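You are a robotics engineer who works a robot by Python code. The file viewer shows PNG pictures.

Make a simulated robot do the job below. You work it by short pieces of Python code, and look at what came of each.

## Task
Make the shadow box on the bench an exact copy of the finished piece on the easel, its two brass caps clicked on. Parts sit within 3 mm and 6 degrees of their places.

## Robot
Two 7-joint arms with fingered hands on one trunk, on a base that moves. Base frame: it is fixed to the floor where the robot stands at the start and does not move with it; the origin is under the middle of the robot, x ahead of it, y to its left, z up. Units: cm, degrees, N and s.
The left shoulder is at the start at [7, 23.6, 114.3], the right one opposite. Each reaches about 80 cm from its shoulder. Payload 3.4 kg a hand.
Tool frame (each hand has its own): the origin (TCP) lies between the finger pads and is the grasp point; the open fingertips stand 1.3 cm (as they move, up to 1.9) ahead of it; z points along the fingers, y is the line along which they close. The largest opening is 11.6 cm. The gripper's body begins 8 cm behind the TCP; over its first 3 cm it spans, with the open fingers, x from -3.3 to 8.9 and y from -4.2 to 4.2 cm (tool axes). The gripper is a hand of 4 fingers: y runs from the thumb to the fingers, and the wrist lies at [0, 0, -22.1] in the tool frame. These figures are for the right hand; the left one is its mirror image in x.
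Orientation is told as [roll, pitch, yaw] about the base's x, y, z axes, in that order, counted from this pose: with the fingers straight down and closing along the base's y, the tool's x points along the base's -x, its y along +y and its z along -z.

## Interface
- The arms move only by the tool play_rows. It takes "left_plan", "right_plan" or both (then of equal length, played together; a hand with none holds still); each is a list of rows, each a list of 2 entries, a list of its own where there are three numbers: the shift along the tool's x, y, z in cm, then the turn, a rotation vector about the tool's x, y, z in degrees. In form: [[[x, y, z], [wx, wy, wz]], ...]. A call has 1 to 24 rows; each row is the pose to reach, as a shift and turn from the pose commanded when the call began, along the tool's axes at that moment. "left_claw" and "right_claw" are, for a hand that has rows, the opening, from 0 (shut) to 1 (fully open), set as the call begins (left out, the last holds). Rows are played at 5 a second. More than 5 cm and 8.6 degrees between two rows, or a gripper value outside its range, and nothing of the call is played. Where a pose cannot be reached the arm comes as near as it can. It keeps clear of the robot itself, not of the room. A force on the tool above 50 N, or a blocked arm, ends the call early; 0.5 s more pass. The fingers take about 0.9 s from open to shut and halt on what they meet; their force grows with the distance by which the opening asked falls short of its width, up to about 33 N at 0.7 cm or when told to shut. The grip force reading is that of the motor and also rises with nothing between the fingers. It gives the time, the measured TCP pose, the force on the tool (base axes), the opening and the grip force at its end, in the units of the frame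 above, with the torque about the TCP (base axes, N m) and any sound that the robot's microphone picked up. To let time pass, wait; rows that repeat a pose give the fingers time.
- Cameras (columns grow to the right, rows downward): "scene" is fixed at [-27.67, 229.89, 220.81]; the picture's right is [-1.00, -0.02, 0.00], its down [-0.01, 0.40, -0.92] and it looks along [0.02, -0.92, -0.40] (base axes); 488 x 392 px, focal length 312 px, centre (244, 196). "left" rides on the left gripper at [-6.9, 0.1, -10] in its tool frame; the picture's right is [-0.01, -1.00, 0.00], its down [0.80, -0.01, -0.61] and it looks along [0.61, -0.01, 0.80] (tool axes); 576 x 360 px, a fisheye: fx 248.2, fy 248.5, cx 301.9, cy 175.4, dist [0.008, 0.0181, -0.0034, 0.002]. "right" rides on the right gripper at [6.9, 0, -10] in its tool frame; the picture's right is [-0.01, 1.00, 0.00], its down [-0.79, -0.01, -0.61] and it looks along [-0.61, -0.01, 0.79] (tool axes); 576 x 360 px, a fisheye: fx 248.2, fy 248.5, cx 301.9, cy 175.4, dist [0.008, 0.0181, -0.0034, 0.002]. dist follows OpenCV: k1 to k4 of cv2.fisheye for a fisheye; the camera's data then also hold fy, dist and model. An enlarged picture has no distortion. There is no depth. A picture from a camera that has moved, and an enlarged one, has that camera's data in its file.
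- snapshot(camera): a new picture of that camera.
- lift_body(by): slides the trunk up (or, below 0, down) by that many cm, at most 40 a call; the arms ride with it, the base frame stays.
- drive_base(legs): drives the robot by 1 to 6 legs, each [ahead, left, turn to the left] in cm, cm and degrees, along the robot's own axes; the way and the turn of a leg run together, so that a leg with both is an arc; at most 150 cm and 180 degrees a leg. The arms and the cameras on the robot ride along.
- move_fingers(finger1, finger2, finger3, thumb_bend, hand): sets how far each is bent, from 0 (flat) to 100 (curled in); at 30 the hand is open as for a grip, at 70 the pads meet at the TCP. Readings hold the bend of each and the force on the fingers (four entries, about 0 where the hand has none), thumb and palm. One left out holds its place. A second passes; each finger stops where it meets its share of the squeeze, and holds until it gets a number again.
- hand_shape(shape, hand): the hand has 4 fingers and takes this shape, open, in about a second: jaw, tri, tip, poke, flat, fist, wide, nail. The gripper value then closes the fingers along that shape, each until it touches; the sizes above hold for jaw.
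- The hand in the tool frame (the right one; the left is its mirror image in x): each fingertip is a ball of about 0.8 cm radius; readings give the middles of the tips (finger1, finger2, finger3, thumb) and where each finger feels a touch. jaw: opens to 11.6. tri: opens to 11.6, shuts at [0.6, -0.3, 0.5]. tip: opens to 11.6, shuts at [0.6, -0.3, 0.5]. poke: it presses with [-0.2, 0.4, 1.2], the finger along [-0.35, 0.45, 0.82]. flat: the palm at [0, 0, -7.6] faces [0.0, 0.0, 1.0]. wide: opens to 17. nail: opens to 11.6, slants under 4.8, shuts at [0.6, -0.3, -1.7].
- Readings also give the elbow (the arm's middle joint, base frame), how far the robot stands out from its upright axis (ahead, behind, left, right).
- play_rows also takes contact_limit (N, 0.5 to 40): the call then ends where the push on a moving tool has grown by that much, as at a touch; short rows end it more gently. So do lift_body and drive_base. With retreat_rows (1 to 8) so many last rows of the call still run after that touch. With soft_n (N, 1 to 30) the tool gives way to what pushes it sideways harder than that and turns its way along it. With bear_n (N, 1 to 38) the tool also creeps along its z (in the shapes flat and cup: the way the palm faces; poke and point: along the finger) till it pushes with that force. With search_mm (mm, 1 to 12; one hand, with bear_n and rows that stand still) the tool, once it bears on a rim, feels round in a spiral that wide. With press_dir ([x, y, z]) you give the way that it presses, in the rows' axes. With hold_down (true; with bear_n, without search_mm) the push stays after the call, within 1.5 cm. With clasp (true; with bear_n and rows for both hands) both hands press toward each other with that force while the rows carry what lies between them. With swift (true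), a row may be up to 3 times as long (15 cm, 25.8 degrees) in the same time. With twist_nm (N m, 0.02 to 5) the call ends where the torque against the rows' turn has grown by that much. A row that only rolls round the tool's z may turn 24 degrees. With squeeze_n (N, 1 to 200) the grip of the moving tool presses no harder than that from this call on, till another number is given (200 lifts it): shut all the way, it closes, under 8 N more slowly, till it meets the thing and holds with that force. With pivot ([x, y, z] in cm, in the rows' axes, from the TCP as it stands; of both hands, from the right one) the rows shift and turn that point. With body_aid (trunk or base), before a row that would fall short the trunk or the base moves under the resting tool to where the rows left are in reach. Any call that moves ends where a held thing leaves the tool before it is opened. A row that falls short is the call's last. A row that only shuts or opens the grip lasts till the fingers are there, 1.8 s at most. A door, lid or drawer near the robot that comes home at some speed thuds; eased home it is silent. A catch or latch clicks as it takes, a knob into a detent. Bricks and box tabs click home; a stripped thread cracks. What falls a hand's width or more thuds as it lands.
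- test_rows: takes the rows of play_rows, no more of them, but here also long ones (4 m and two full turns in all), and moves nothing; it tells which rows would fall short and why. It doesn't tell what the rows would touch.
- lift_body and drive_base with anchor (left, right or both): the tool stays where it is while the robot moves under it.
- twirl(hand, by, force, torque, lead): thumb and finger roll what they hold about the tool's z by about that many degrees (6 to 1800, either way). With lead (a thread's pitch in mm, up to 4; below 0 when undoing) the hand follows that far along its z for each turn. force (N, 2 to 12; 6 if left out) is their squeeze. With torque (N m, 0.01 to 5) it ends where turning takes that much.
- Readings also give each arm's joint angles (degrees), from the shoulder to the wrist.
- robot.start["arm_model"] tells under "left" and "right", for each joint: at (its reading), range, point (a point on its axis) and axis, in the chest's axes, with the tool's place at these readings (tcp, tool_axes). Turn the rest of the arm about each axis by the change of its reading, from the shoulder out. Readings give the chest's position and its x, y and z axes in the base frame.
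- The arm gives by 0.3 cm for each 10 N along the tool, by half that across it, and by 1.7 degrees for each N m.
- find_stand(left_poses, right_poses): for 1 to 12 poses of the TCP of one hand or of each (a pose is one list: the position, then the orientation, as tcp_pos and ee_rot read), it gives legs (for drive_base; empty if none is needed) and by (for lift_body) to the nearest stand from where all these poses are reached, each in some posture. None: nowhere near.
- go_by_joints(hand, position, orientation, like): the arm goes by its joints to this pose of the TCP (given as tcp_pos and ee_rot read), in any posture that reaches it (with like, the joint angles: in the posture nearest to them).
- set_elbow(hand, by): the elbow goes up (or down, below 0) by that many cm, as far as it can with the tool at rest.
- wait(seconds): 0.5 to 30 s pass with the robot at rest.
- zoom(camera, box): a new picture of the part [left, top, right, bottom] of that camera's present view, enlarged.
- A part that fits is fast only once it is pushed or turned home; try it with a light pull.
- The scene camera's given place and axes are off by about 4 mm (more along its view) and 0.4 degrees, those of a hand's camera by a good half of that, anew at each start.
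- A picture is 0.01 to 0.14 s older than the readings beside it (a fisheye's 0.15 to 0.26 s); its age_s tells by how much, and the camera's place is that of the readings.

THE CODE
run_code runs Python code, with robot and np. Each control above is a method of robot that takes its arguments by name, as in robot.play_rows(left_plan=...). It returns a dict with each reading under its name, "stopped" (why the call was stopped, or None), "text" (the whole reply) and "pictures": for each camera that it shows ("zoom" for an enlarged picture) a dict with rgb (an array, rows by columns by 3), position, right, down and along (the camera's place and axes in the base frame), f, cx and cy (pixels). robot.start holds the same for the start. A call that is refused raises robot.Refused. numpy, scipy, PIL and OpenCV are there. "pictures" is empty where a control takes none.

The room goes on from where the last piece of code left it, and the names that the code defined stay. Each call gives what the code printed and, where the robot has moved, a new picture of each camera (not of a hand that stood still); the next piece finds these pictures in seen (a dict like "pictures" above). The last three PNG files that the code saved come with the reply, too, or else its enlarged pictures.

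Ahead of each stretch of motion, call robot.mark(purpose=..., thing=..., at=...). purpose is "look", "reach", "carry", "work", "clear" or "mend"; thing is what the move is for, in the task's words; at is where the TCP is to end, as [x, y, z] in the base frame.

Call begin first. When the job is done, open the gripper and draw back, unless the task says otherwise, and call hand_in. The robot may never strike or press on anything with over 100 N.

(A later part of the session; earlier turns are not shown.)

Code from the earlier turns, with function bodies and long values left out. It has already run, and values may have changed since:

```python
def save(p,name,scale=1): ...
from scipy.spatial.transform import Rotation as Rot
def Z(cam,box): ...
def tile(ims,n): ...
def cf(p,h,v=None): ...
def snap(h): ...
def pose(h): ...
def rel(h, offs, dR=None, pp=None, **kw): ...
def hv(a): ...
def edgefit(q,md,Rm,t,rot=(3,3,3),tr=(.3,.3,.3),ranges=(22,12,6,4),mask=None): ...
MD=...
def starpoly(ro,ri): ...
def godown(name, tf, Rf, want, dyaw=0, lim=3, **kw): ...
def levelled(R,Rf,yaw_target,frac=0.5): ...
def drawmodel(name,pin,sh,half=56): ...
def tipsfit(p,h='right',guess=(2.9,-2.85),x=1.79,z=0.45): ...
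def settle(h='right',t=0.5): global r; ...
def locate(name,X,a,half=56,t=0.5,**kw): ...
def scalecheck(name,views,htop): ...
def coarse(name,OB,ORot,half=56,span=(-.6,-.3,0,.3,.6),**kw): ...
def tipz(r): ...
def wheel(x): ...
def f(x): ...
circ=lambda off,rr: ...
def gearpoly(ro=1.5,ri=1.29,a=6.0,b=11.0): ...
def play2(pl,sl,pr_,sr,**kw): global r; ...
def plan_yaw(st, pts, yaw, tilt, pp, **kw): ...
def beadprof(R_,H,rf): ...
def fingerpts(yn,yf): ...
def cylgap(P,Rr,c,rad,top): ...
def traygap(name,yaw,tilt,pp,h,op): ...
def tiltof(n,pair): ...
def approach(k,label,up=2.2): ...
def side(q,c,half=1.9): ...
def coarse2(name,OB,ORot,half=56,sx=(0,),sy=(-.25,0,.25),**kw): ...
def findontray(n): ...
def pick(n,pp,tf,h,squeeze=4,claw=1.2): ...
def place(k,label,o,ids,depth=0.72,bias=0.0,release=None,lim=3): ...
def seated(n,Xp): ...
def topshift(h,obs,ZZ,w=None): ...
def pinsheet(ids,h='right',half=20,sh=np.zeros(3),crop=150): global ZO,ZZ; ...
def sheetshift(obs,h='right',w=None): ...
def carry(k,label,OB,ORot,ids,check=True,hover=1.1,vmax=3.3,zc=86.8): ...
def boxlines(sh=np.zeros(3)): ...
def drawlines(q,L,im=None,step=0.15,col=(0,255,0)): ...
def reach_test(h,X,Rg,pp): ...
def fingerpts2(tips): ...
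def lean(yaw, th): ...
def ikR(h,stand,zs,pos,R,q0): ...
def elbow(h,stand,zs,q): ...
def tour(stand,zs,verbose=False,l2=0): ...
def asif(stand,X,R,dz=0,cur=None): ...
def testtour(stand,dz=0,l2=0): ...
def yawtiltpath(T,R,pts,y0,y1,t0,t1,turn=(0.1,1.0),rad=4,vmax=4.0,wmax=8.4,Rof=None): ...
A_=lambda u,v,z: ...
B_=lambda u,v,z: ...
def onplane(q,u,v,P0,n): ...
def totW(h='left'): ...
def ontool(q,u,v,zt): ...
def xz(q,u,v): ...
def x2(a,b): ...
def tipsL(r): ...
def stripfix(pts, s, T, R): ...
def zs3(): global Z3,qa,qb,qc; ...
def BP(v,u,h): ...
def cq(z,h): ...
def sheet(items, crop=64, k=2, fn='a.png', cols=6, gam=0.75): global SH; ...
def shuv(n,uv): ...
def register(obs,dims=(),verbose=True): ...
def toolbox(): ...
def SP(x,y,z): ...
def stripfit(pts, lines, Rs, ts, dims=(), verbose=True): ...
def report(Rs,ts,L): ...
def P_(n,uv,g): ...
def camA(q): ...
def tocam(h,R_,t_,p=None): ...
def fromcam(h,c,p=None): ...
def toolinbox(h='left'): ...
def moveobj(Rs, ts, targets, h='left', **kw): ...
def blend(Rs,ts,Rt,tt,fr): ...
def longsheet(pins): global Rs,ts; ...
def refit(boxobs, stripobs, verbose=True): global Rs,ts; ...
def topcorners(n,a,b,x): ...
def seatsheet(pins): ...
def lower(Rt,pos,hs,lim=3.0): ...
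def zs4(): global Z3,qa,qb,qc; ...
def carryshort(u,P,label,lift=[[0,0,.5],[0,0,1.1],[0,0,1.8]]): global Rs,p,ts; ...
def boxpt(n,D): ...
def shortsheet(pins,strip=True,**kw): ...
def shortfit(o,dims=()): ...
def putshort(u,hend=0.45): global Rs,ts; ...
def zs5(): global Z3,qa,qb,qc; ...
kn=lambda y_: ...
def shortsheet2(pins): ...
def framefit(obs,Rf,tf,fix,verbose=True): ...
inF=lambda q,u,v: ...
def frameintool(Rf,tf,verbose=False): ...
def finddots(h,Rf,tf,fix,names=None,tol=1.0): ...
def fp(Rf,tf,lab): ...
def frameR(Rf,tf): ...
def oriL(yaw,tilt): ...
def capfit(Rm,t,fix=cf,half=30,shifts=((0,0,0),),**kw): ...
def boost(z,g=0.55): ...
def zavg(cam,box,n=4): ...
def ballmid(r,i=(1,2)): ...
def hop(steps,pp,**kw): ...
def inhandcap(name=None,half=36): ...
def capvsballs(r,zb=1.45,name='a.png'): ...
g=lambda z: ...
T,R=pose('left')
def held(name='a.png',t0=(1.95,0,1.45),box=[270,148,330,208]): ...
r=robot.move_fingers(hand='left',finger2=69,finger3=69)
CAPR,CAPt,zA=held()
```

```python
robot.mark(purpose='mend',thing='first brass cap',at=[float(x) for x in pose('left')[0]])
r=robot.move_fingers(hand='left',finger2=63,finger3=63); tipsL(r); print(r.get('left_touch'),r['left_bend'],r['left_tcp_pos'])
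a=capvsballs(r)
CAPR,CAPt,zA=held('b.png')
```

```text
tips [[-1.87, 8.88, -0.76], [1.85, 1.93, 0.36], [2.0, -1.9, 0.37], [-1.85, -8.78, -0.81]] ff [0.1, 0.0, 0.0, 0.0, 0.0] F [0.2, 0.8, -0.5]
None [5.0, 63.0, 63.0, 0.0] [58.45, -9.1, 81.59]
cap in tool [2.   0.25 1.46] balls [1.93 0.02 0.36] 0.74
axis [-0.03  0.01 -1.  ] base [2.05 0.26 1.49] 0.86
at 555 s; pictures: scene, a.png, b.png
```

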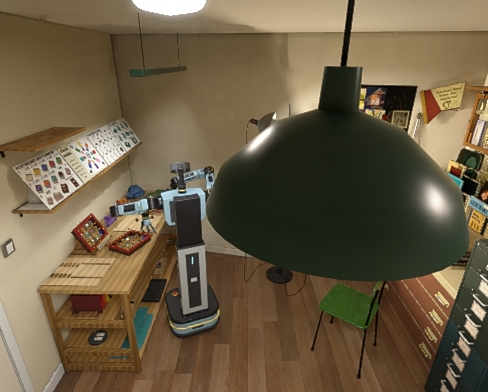

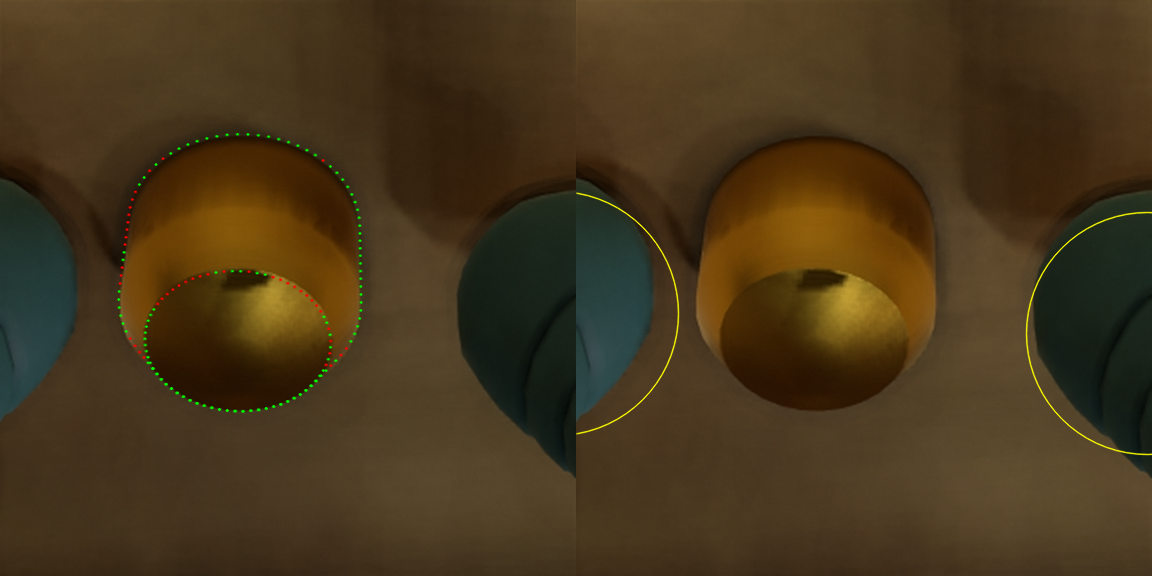

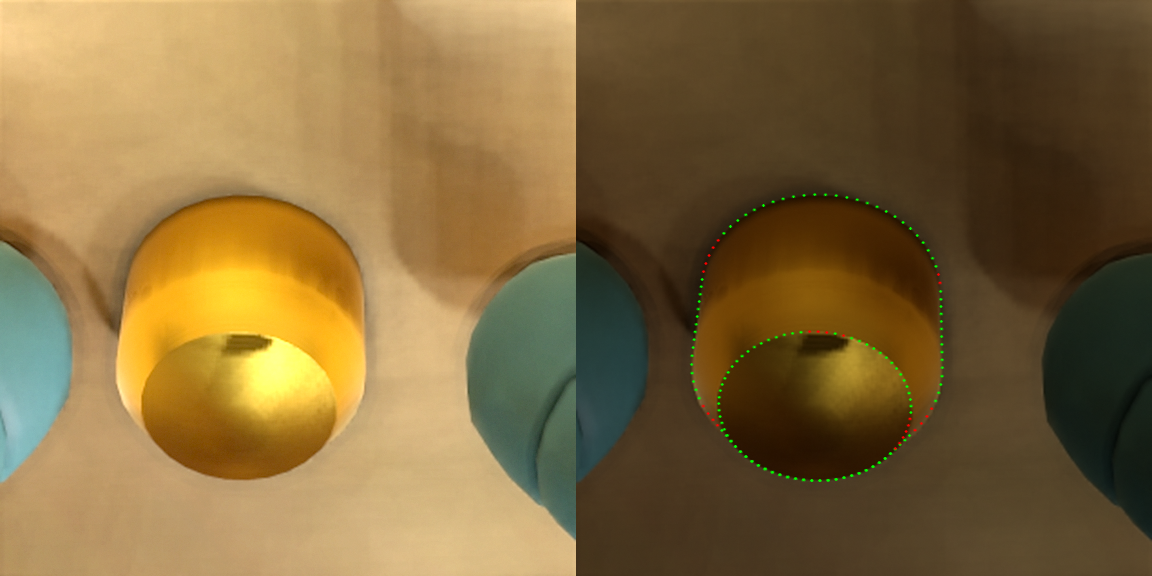

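```python
r=robot.play_rows(left_plan=[[[0.08,0.25,0.0],[0,0,0]]]*2,squeeze_n=32); tipsL(r); print(r.get('left_touch'),r['stopped'],r['left_tcp_pos'])
CAPR,CAPt,zA=held('b.png')
```

```text
tips [[-1.87, 8.88, -0.76], [1.86, 1.84, 0.41], [2.0, -1.9, 0.37], [-1.85, -8.78, -0.81]] ff [0.0, 0.0, 0.0, 0.0, 0.0] F [-0.3, -0.9, -1.1]
None None [58.61, -9.21, 81.69]
axis [-0.03  0.01 -1.  ] base [1.91 0.11 1.5 ] 0.86
at 556 s; pictures: scene, b.png
```

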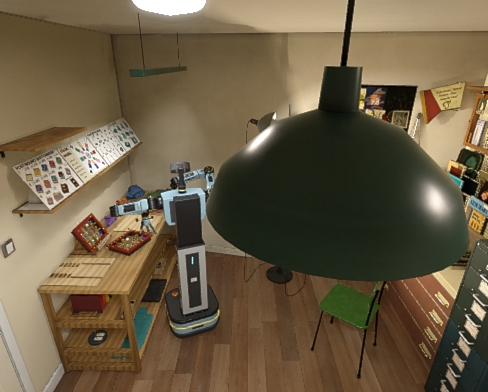

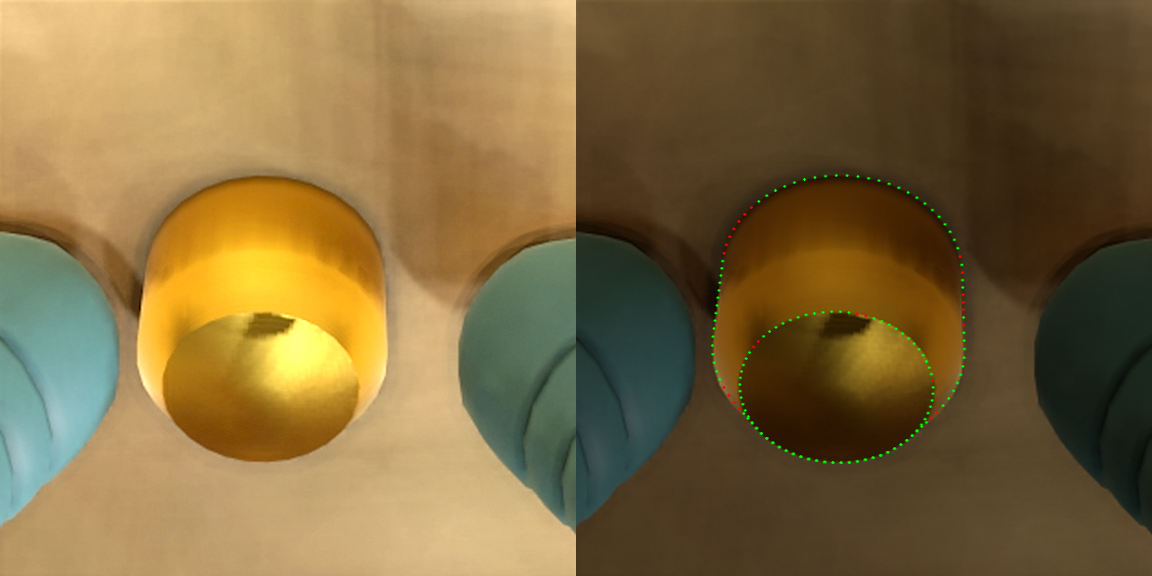

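```python
r=robot.play_rows(left_plan=[[[0.02,0.12,0.11],[0,0,0]]]*2); tipsL(r); print(r.get('left_touch'),r['stopped'],r['left_tcp_pos'])
CAPR,CAPt,zA=held('b.png')
r=robot.move_fingers(hand='left',finger2=68,finger3=68); tipsL(r); print(r.get('left_touch'),r['left_bend'],r['left_tcp_pos'])
CAPR,CAPt,zA=held('a.png')
```

```text
tips [[-1.87, 8.88, -0.76], [1.86, 1.84, 0.41], [2.0, -1.9, 0.37], [-1.85, -8.78, -0.81]] ff [0.0, 0.1, 0.0, 0.0, 0.0] F [0.5, 0.6, 0.7]
None None [58.6, -9.24, 81.5]
axis [-0.03  0.01 -1.  ] base [1.97 0.   1.47] 0.85
   tips [[-1.87, 8.88, -0.76], [1.97, 1.23, 0.58], [1.9, -1.19, 0.52], [-1.85, -8.78, -0.81]] ff [0.1, 8.5, 7.7, 0.0, 0.1] F [-0.5, -1.9, 4.0]
[None, [2.0, 0.77, 0.76], [1.98, -0.59, 0.75], None] [5.0, 67.0, 67.0, 0.0] [58.68, -9.33, 81.75]
axis [-0.03 -0.02 -1.  ] base [ 2.19 -0.02  1.72] 0.75
at 558 s; pictures: scene, b.png, a.png
```

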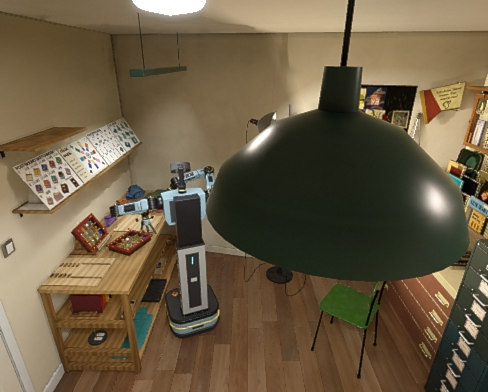

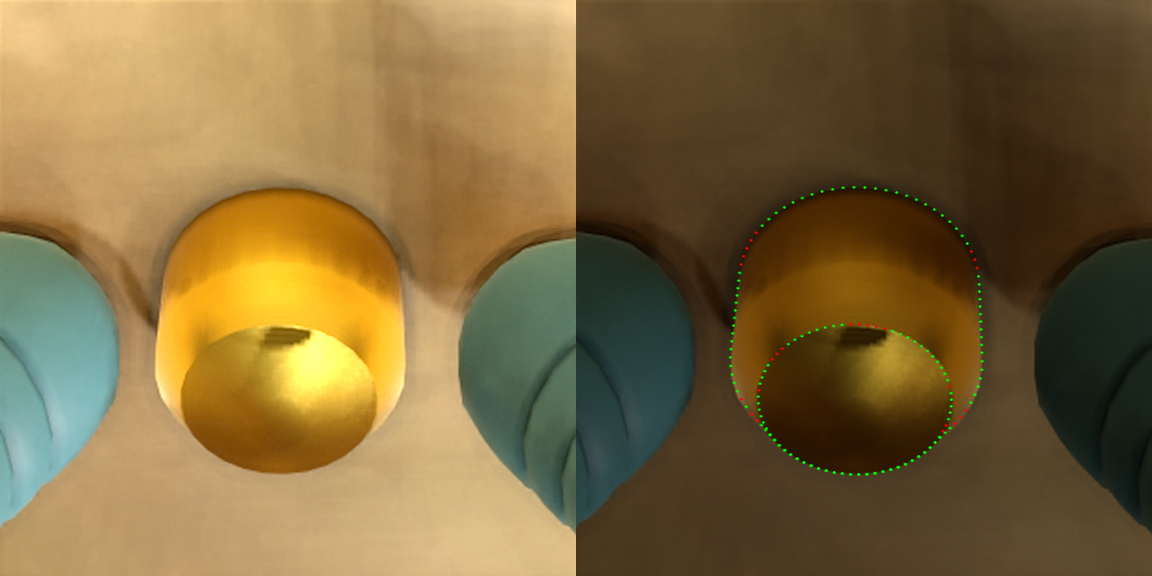

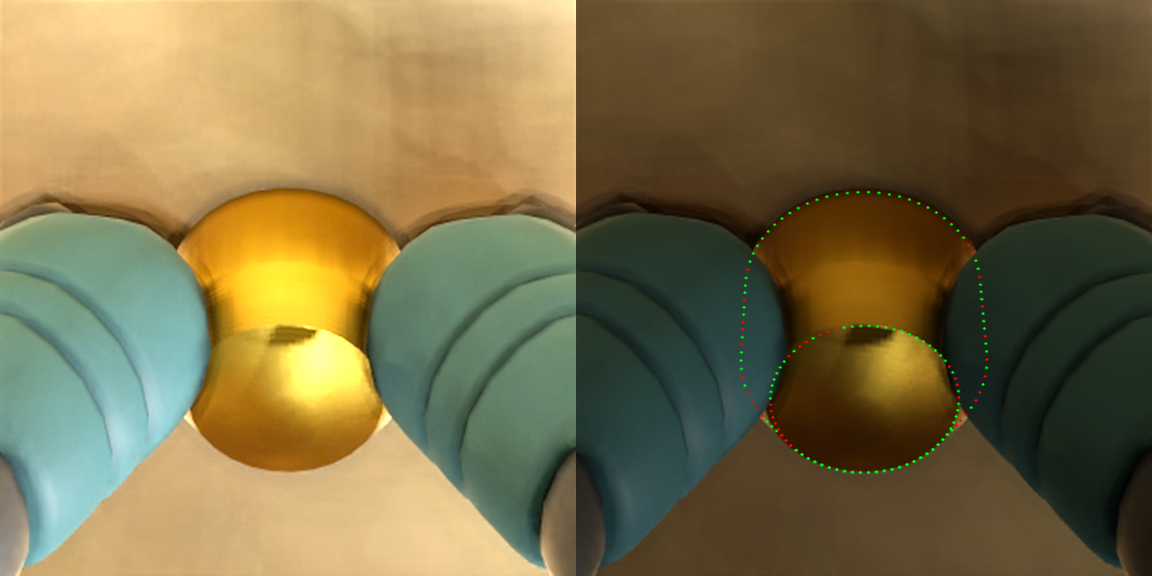

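```python
r=robot.play_rows(left_plan=[[[0.04,0,0],[0,0,0]]]*6,bear_n=12); tipsL(r); print(r.get('left_touch'),r['stopped'],r['left_tcp_pos'])
r=robot.move_fingers(hand='left',finger2=63.5,finger3=63.5); tipsL(r); print(r.get('left_touch'),r['left_bend'],r['left_tcp_pos'])
CAPR,CAPt,zA=held('a.png')
```

```text
tips [[-1.87, 8.88, -0.76], [1.92, 1.4, 0.47], [1.9, -1.33, 0.43], [-1.85, -8.78, -0.81]] ff [0.0, 8.9, 9.5, 0.1, 0.1] F [-0.3, -0.5, 11.8]
[None, [1.88, 1.13, 0.92], [1.91, -1.02, 0.94], None] None [58.76, -9.2, 81.48]
   tips [[-1.87, 8.88, -0.76], [1.85, 1.96, 0.62], [1.92, -1.57, 0.48], [-1.85, -8.78, -0.81]] ff [0.0, 5.0, 7.0, 0.1, 0.0] F [-0.9, 1.2, 11.5]
[None, [1.67, 2.2, 1.48], [1.71, -1.74, 1.46], None] [5.0, 62.0, 65.0, 0.0] [58.63, -9.16, 81.43]
axis [-0.03  0.01 -1.  ] base [ 2.05 -0.03  1.31] 0.84
at 561 s; pictures: scene, a.png
```

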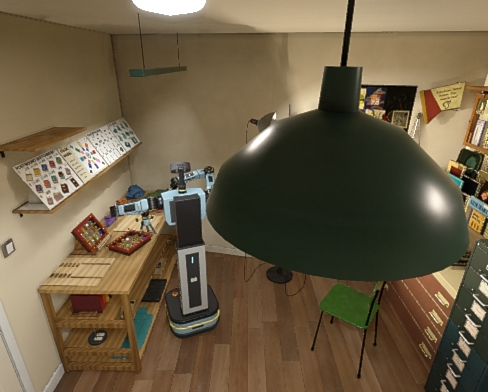

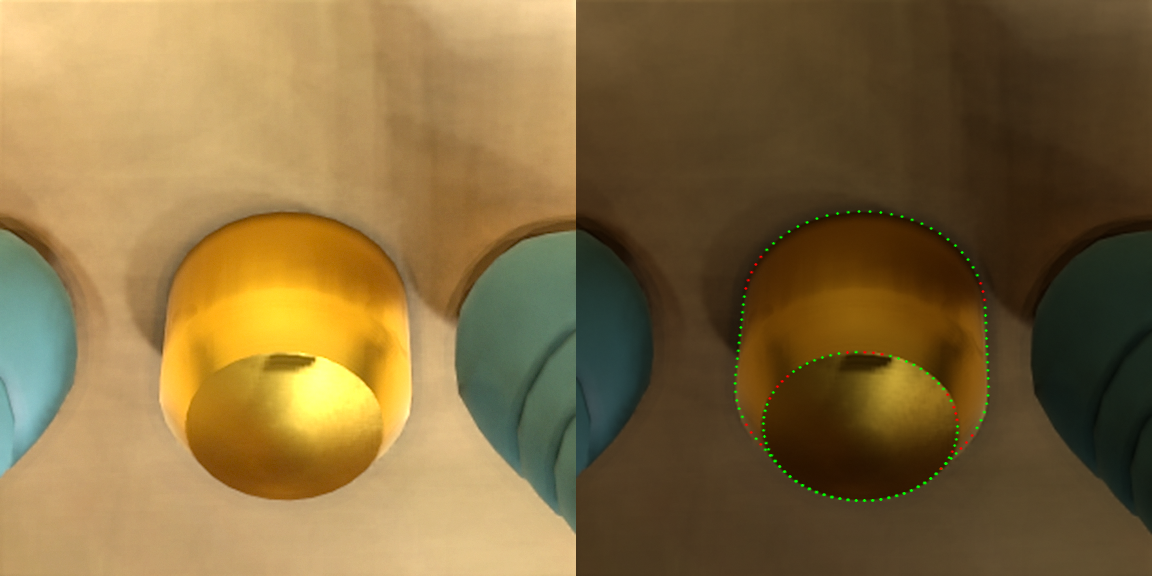

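```python
r=robot.play_rows(left_plan=[[[0.1,0,-0.15],[0,0,0]],[[0.22,0,-0.17],[0,0,0]],[[0.22,0,-0.17],[0,0,0]]]); tipsL(r); print(r.get('left_touch'),r['stopped'],r['left_tcp_pos'])
CAPR,CAPt,zA=held('a.png')
```

```text
tips [[-1.87, 8.88, -0.76], [1.85, 1.59, 0.54], [1.91, -1.71, 0.61], [-1.85, -8.78, -0.81]] ff [0.0, 0.1, 1.0, 0.1, 0.0] F [-0.6, -0.9, 1.7]
[None, None, [1.83, -1.97, 1.38], None] stopped in row 3 (left hand): the held thing left the tool; the commanded pose is now the measured one [58.81, -8.91, 81.45]
axis [-0.03  0.   -1.  ] base [ 2.03 -0.12  1.39] 0.79
at 563 s; pictures: scene, a.png
```

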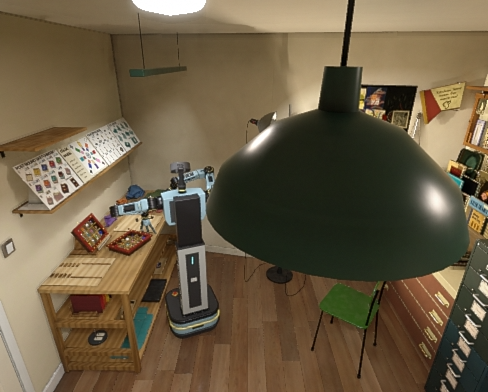

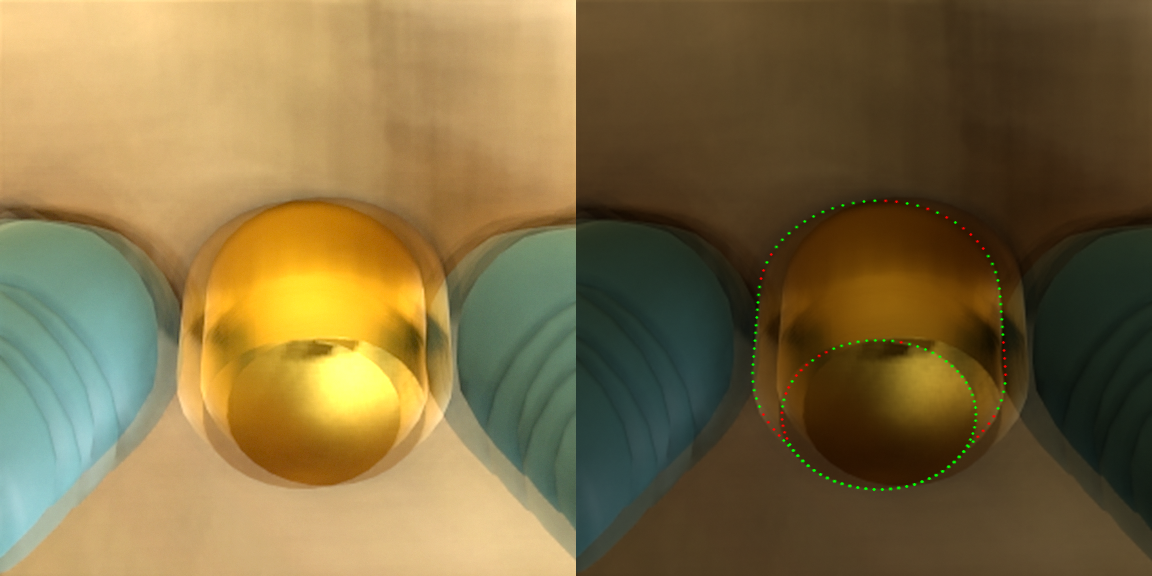

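```python
r=robot.wait(seconds=0.5); tipsL(r); print(r.get('left_touch'),r['left_bend'],r['left_tcp_pos'],r['left_mean force'])
CAPR,CAPt,zA=held('a.png')
```

```text
tips [[-1.87, 8.88, -0.76], [1.85, 1.59, 0.54], [1.88, -1.91, 0.5], [-1.85, -8.78, -0.81]] ff [0.1, 0.8, 0.0, 0.0, 0.0] F [-0.3, 0.5, 1.0]
[None, [1.94, 1.75, 1.37], None, None] [5.0, 64.0, 63.0, 0.0] [58.83, -8.96, 81.43] [0.39, -0.06, 1.18]
axis [-0.03  0.01 -1.  ] base [2.02 0.06 1.33] 0.83
at 563 s; pictures: scene, a.png
```

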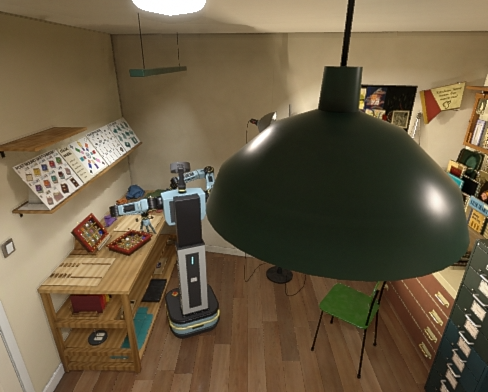

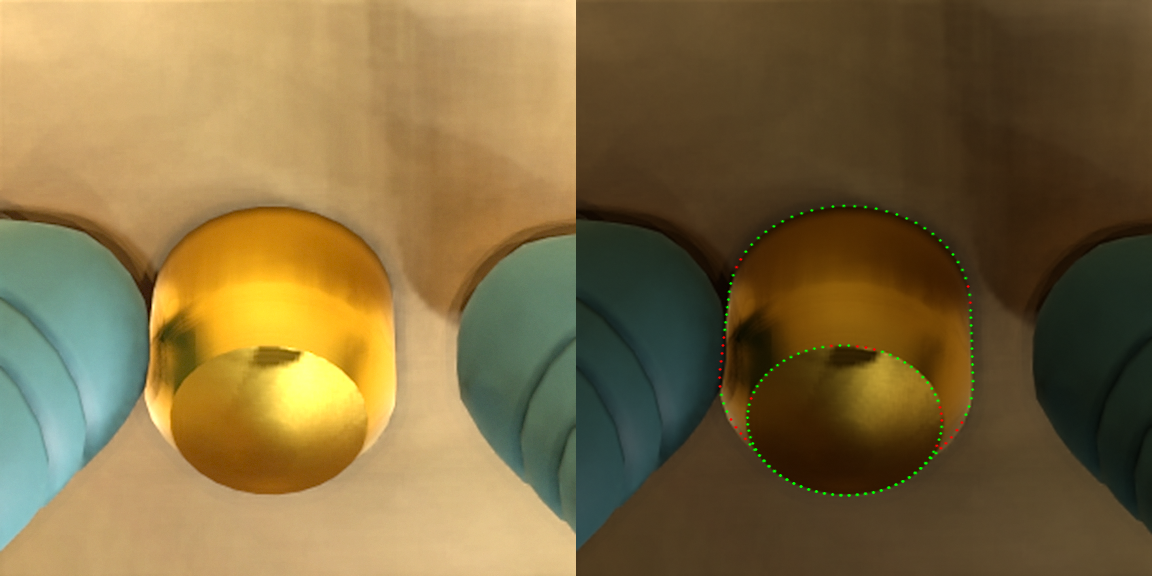

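```python
r=robot.play_rows(left_plan=[[[0.14,0.04,0.0],[0,0,0]]]*3); tipsL(r); print(r.get('left_touch'),r['stopped'],r['left_tcp_pos'])
CAPR,CAPt,zA=held('b.png')
if 1.8<CAPt[0]<1.99 and CAPt[2]<1.45:
    r=robot.move_fingers(hand='left',finger2=68,finger3=68); tipsL(r); print(r.get('left_touch'),r['left_bend'],r['left_tcp_pos'])
    CAPR,CAPt,zA=held('a.png')
```

```text
tips [[-1.87, 8.88, -0.76], [1.88, 1.56, 0.51], [1.89, -1.83, 0.51], [-1.85, -8.78, -0.81]] ff [0.1, 1.7, 0.0, 0.0, 0.0] F [-0.8, -0.4, 1.1]
[None, [1.88, 1.71, 1.36], None, None] None [58.99, -8.89, 81.44]
axis [-0.03  0.01 -1.  ] base [1.95 0.   1.31] 0.86
   tips [[-1.87, 8.88, -0.76], [1.87, 1.31, 0.5], [1.93, -1.16, 0.53], [-1.85, -8.78, -0.81]] ff [0.0, 9.3, 9.5, 0.1, 0.0] F [-2.3, 1.9, 2.9]
[None, [1.97, 0.9, 0.68], [2.06, -0.76, 0.7], None] [5.0, 66.0, 67.0, 0.0] [59.0, -8.85, 81.46]
axis [-0.03 -0.06 -1.  ] base [ 2.04 -0.09  1.37] 0.78
at 566 s; pictures: scene, b.png, a.png
```

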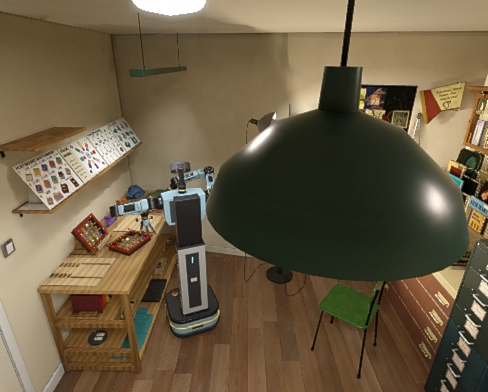

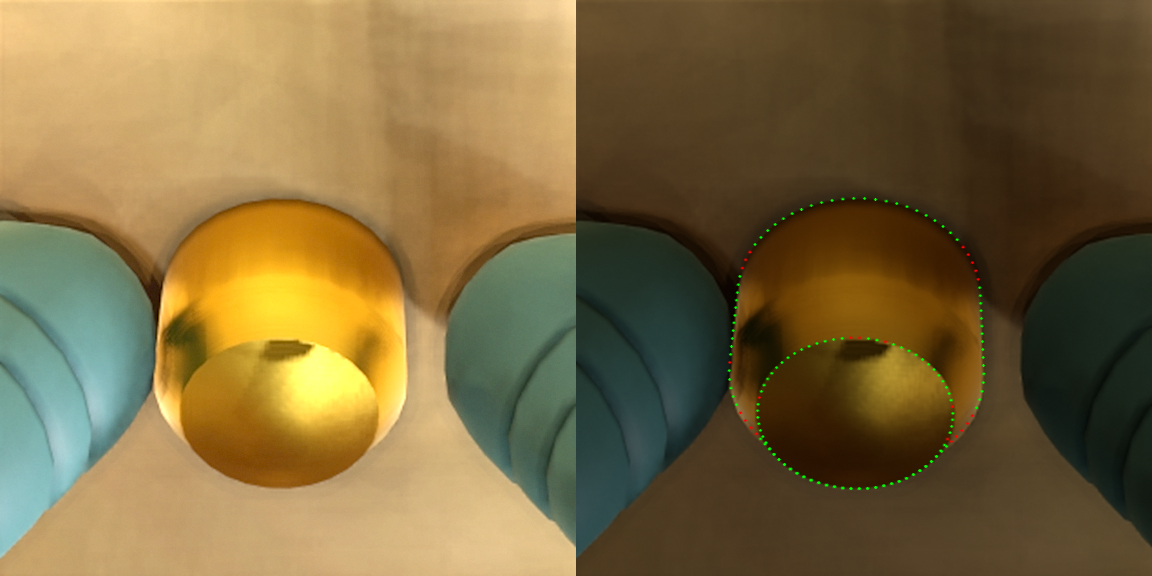

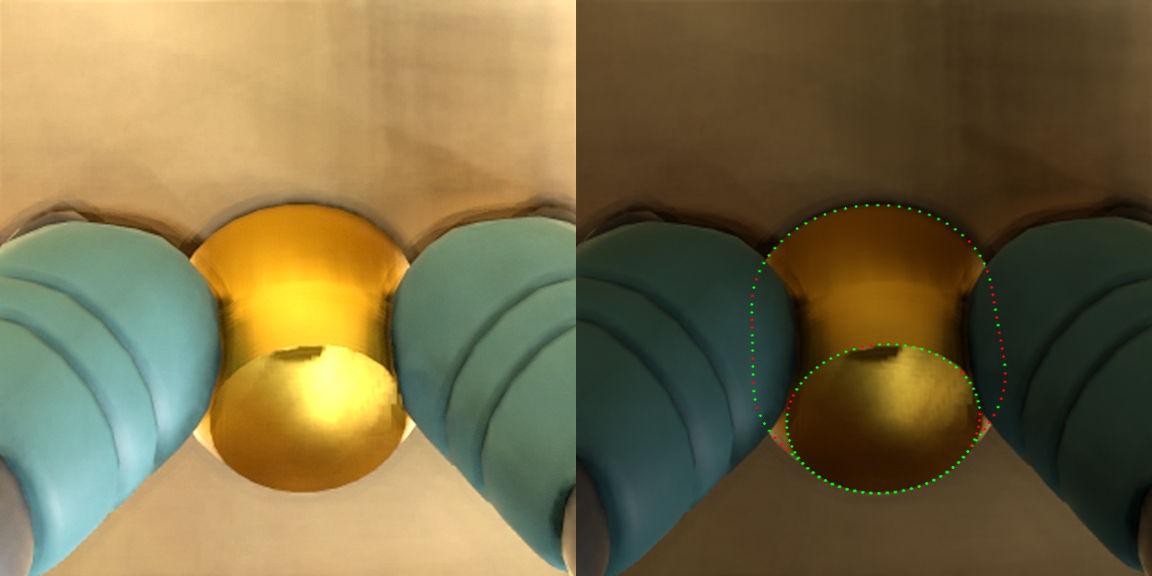

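```python
robot.mark(purpose='carry',thing='first brass cap',at=[float(x) for x in (BP(0,-12.99,4.4)-R@CAPt)])
r=rel('left',[[0,0,0.4],[0,0,1.1]]); tipsL(r); print(r.get('left_touch'),r['t'],r['stopped'],r['left_tcp_pos'])
CAPR,CAPt,zA=held()
```

```text
tips [[-1.87, 8.88, -0.76], [1.88, 1.1, 0.4], [1.89, -1.43, 0.58], [-1.85, -8.78, -0.81]] ff [0.0, 4.5, 4.1, 0.1, 0.0] F [0.0, 0.6, 0.2]
[None, [1.97, 0.55, 0.53], [1.99, -0.98, 0.81], None] 566.7 None [59.21, -8.91, 82.42]
axis [-0.01 -0.07 -1.  ] base [2.01 0.05 1.39] 0.81
at 567 s; pictures: scene, left, a.png
```

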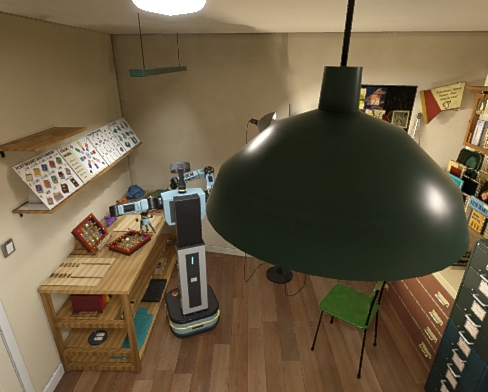

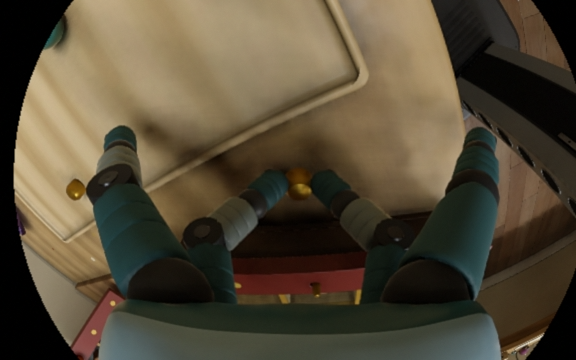

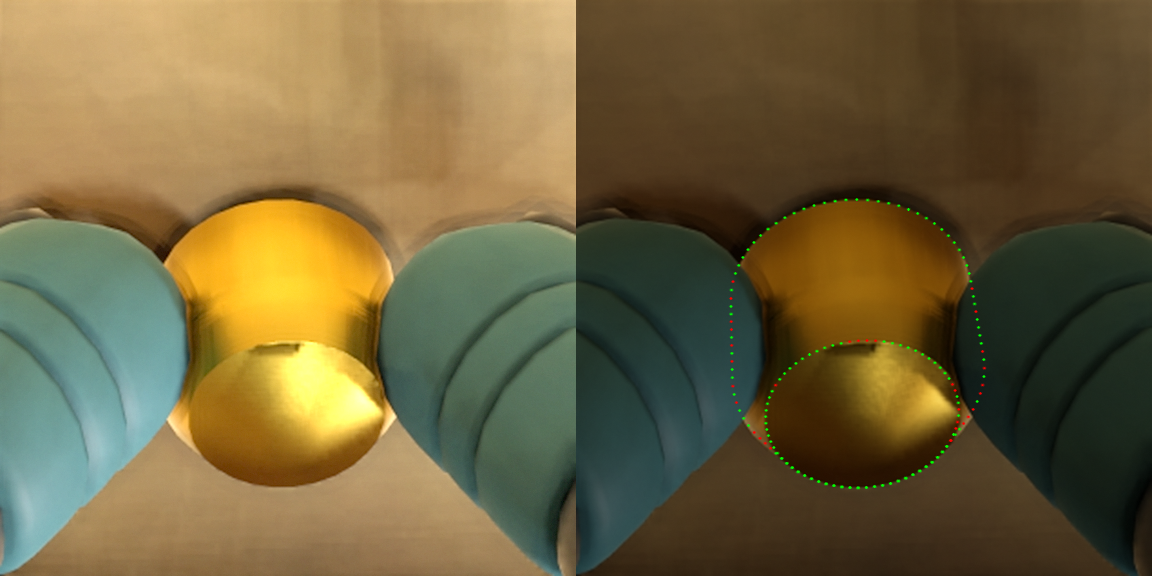

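```python
ims=[]
for i in range(3):
    r=robot.wait(seconds=0.5); tipsL(r); print(r.get('left_touch'),r['t'],r['left_bend']); ims.append(boost(Z('left',[270,148,330,208]),0.7))
save(tile(ims,3),'a.png')
CAPR,CAPt,zA=held(None)
```

```text
tips [[-1.87, 8.88, -0.76], [1.95, 1.17, 0.52], [1.89, -1.43, 0.58], [-1.85, -8.78, -0.81]] ff [0.0, 2.2, 2.1, 0.0, 0.0] F [-0.3, 0.7, -0.5]
[None, [2.0, 0.64, 0.61], [2.03, -0.87, 0.86], None] 567.2 [5.0, 67.0, 65.0, 0.0]
   tips [[-1.87, 8.88, -0.76], [1.95, 1.17, 0.52], [1.93, -0.64, 0.42], [-1.85, -8.78, -0.81]] ff [0.0, 0.0, 0.0, 0.0, 0.1] F [0.2, 0.3, 0.4]
None 567.7 [5.0, 67.0, 71.0, 0.0]
   tips [[-1.87, 8.88, -0.76], [1.91, 1.14, 0.49], [1.94, -1.15, 0.53], [-1.85, -8.78, -0.81]] ff [0.0, 0.1, 0.0, 0.0, 0.0] F [-0.7, -0.5, 0.0]
None 568.2 [5.0, 68.0, 68.0, 0.0]
axis [ 0.03 -0.15 -0.99] base [ 1.73 -0.08  1.58] 0.63
at 568 s; pictures: scene, a.png
```

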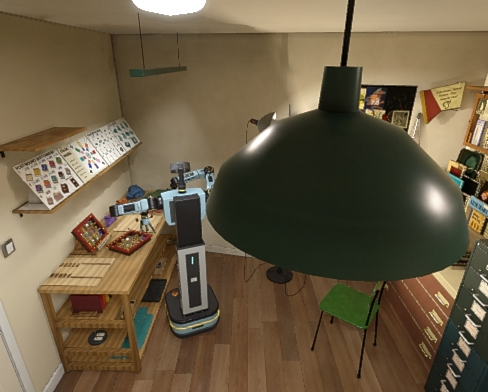

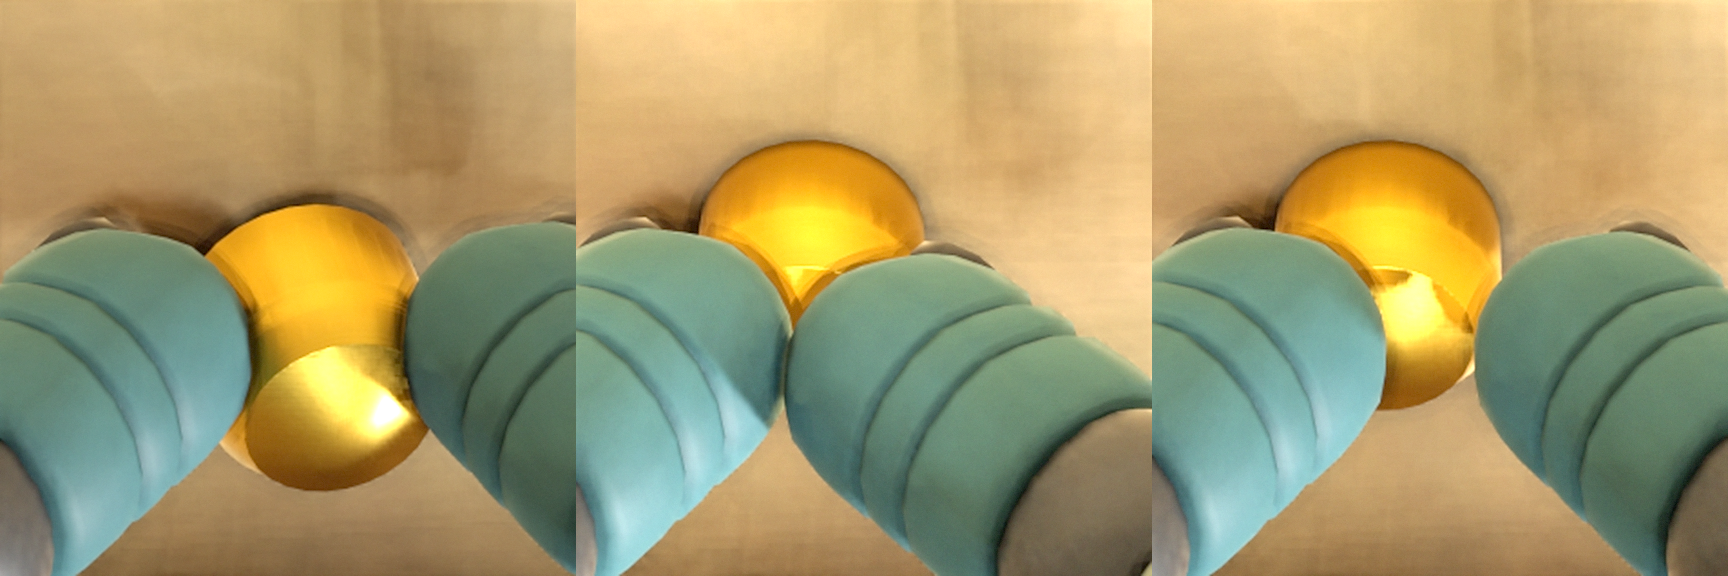

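```python
robot.mark(purpose='mend',thing='first brass cap',at=[float(x) for x in pose('left')[0]-[0,0,0.95]])
r=robot.move_fingers(hand='left',finger2=62,finger3=62); tipsL(r)
r=robot.wait(seconds=0.5); tipsL(r); print(r['left_tcp_pos'])
CAPR,CAPt,zA=held('a.png',t0=(2.15,0.3,2.35))
T,R=pose('left'); print(T+R@CAPt)
```

```text
tips [[-1.87, 8.88, -0.76], [1.88, 1.9, 0.53], [1.86, -2.0, 0.53], [-1.85, -8.78, -0.81]] ff [0.0, 0.0, 0.0, 0.0, 0.1] F [-0.3, -0.4, -0.4]
   tips [[-1.87, 8.88, -0.76], [1.88, 1.9, 0.53], [1.86, -2.0, 0.53], [-1.85, -8.78, -0.81]] ff [0.1, 0.0, 0.1, 0.1, 0.0] F [0.4, 1.0, 0.0]
[59.19, -8.91, 82.41]
axis [-0.03  0.01 -1.  ] base [2.18 0.34 2.31] 0.87
[60.5  -7.19 80.16]
at 570 s; pictures: scene, a.png
```

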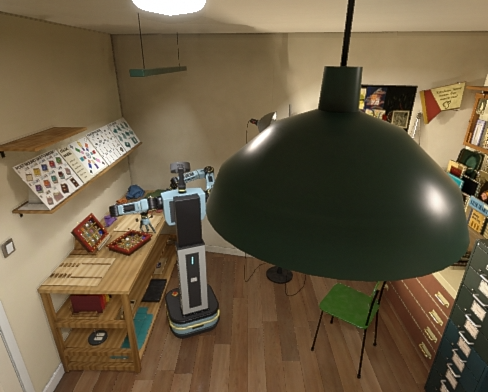

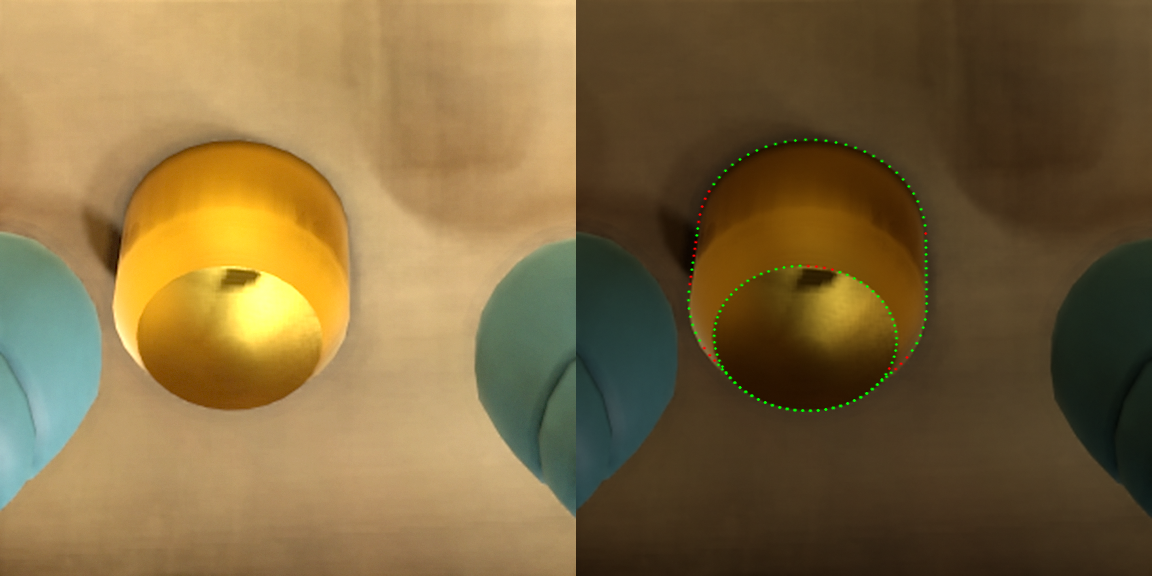

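```python
zp=zavg('left',[295,270,345,312],3); save(boost(zp,0.7),'b.png')
d=CAPt-np.array([1.92,-0.04,1.42]); print(d)
r=robot.play_rows(left_plan=[[[d[0],d[1],0.3],[0,0,0]],[[d[0],d[1],d[2]-0.15],[0,0,0]],[d.tolist(),[0,0,0]],[d.tolist(),[0,0,0]]],contact_limit=3); tipsL(r); print(r.get('left_touch'),r['stopped'],r['left_tcp_pos'])
CAPR,CAPt,zA=held('a.png')
```

```text
[0.26 0.38 0.89]
   tips [[-1.87, 8.88, -0.76], [1.88, 1.9, 0.53], [1.86, -2.0, 0.53], [-1.85, -8.78, -0.81]] ff [0.0, 0.0, 0.0, 0.0, 0.1] F [0.3, -1.0, -0.3]
None None [59.48, -8.83, 81.74]
axis [-0.03  0.01 -1.  ] base [1.95 0.04 1.53] 0.85
at 571 s; pictures: scene, left, b.png, a.png
```

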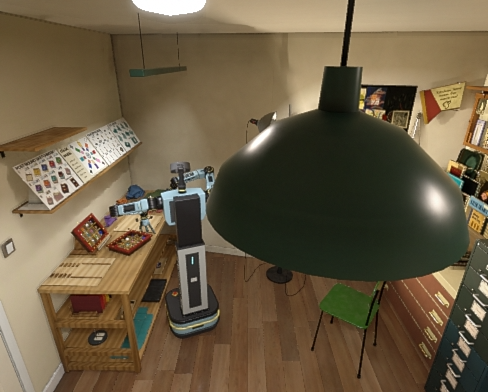

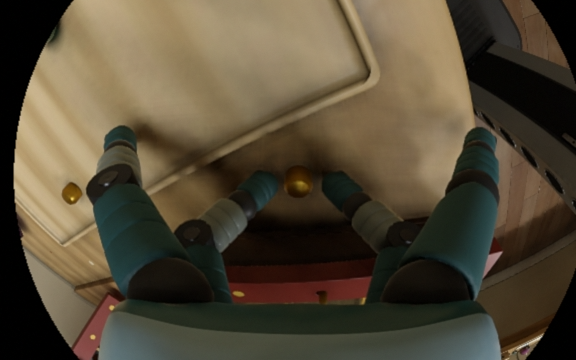

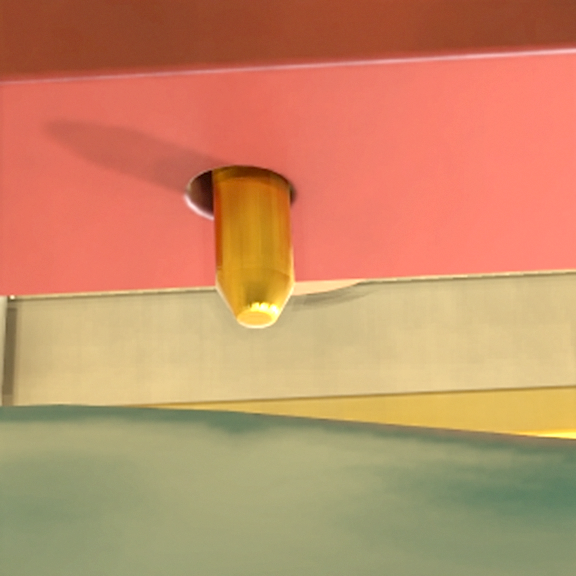

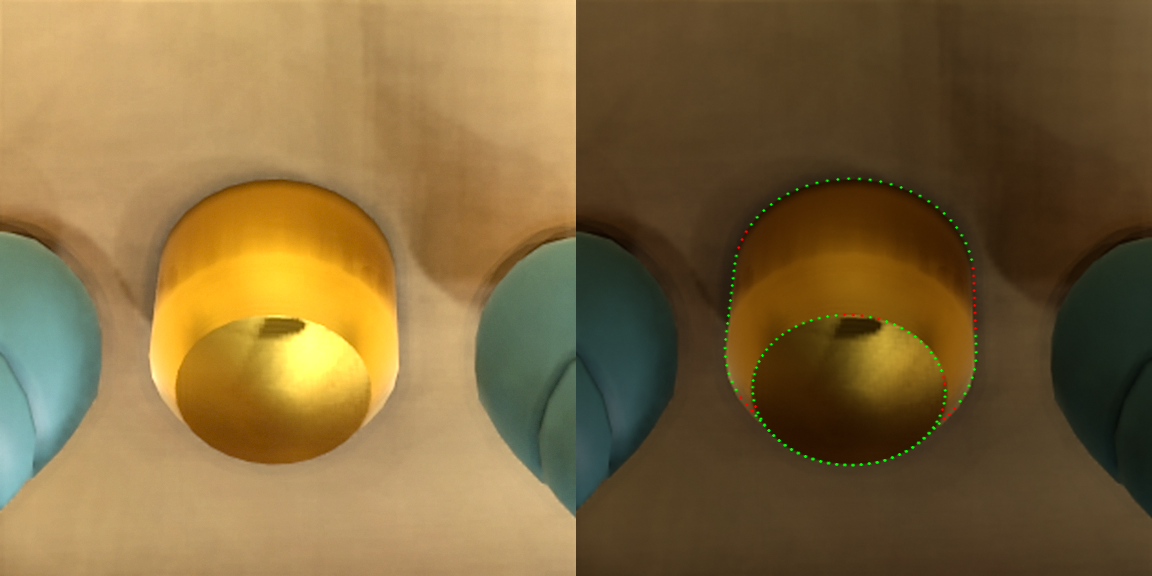

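```python
r=robot.play_rows(left_plan=[[[0.03,0.07,0.1],[0,0,0]]]*2,squeeze_n=32); tipsL(r); print(r.get('left_touch'),r['stopped'],r['left_tcp_pos'])
CAPR,CAPt,zA=held('b.png')
if 1.84<CAPt[0]<1.98 and 1.38<CAPt[2]<1.48 and abs(CAPt[1]+0.04)<0.12:
    r=robot.move_fingers(hand='left',finger2=69,finger3=69); tipsL(r); print(r.get('left_touch'),r['left_bend'],r['left_tcp_pos'])
    CAPR,CAPt,zA=held('a.png')
```

```text
tips [[-1.87, 8.88, -0.76], [1.88, 1.9, 0.53], [1.86, -2.0, 0.53], [-1.85, -8.78, -0.81]] ff [0.0, 0.1, 0.0, 0.0, 0.0] F [-0.2, -0.2, -0.2]
None None [59.49, -8.83, 81.74]
axis [-0.03  0.02 -1.  ] base [1.92 0.   1.46] 0.82
   tips [[-1.87, 8.88, -0.76], [1.99, 1.15, 0.58], [1.89, -1.19, 0.62], [-1.85, -8.78, -0.81]] ff [0.0, 8.4, 9.3, 0.0, 0.0] F [-0.8, -0.8, 4.8]
[None, [1.99, 0.8, 0.89], [2.02, -0.8, 0.94], None] [5.0, 67.0, 66.0, 0.0] [59.47, -9.06, 81.68]
axis [-0.04  0.   -1.  ] base [ 2.11 -0.03  1.74] 0.79
at 572 s; pictures: scene, b.png, a.png
```

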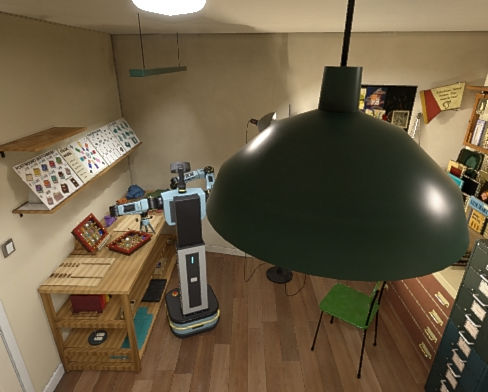

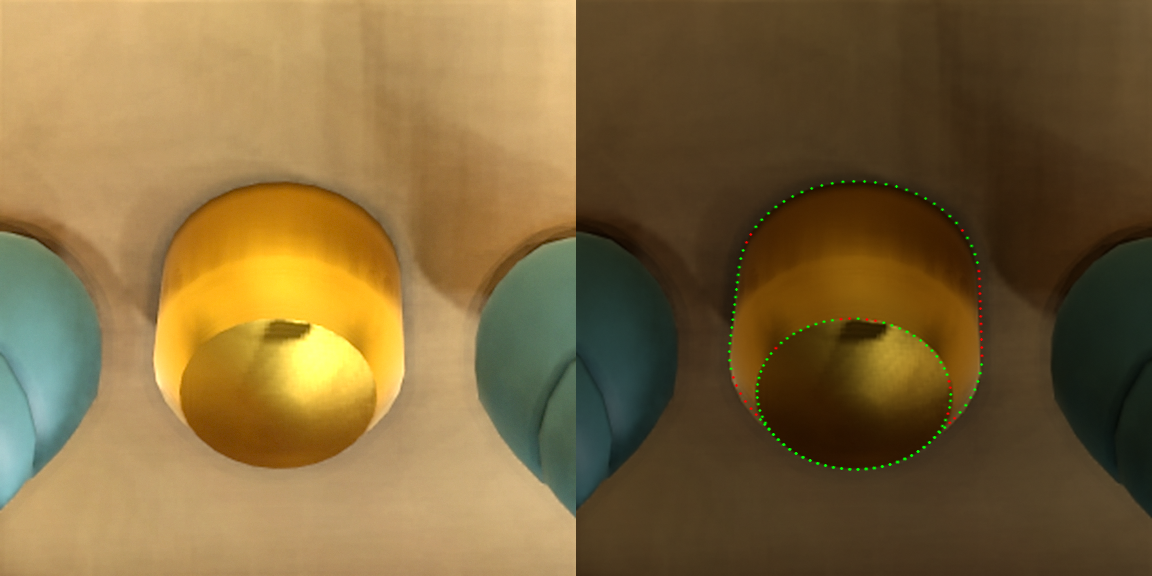

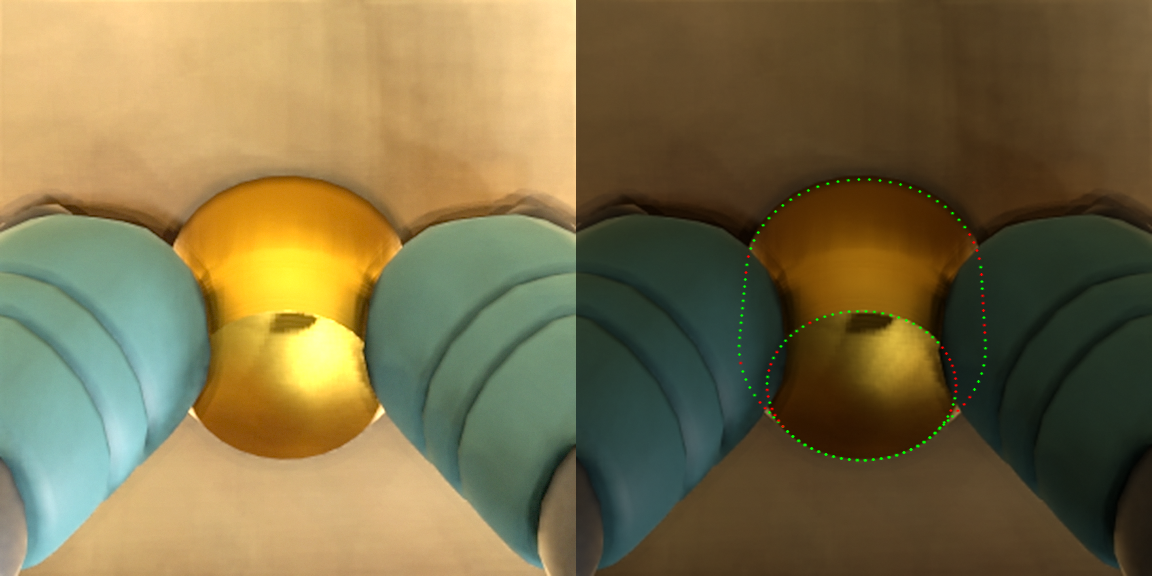

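```python
r=robot.move_fingers(hand='left',finger2=63.5,finger3=63.5); tipsL(r)
r=robot.play_rows(left_plan=[[[0,0,0.12],[0,0,0]]]+[[[0,0,0.2],[0,0,0]]]*5,bear_n=2); tipsL(r); print(r.get('left_touch'),r['stopped'],r['left_tcp_pos'])
CAPR,CAPt,zA=held('b.png',t0=(1.92,0,1.36))
```

```text
tips [[-1.87, 8.88, -0.76], [1.89, 1.87, 0.55], [1.98, -1.94, 0.51], [-1.85, -8.78, -0.81]] ff [0.0, 0.0, 0.0, 0.0, 0.0] F [0.3, -0.8, -0.2]
   tips [[-1.87, 8.88, -0.76], [1.86, 1.83, 0.42], [1.9, -1.7, 0.42], [-1.85, -8.78, -0.81]] ff [0.1, 0.1, 0.9, 0.0, 0.0] F [-0.3, -0.8, 1.2]
[None, None, [1.84, -1.78, 1.44], None] None [59.54, -8.91, 81.29]
axis [-0.03  0.   -1.  ] base [ 2.02 -0.06  1.21] 0.82
at 575 s; pictures: scene, left, b.png
```

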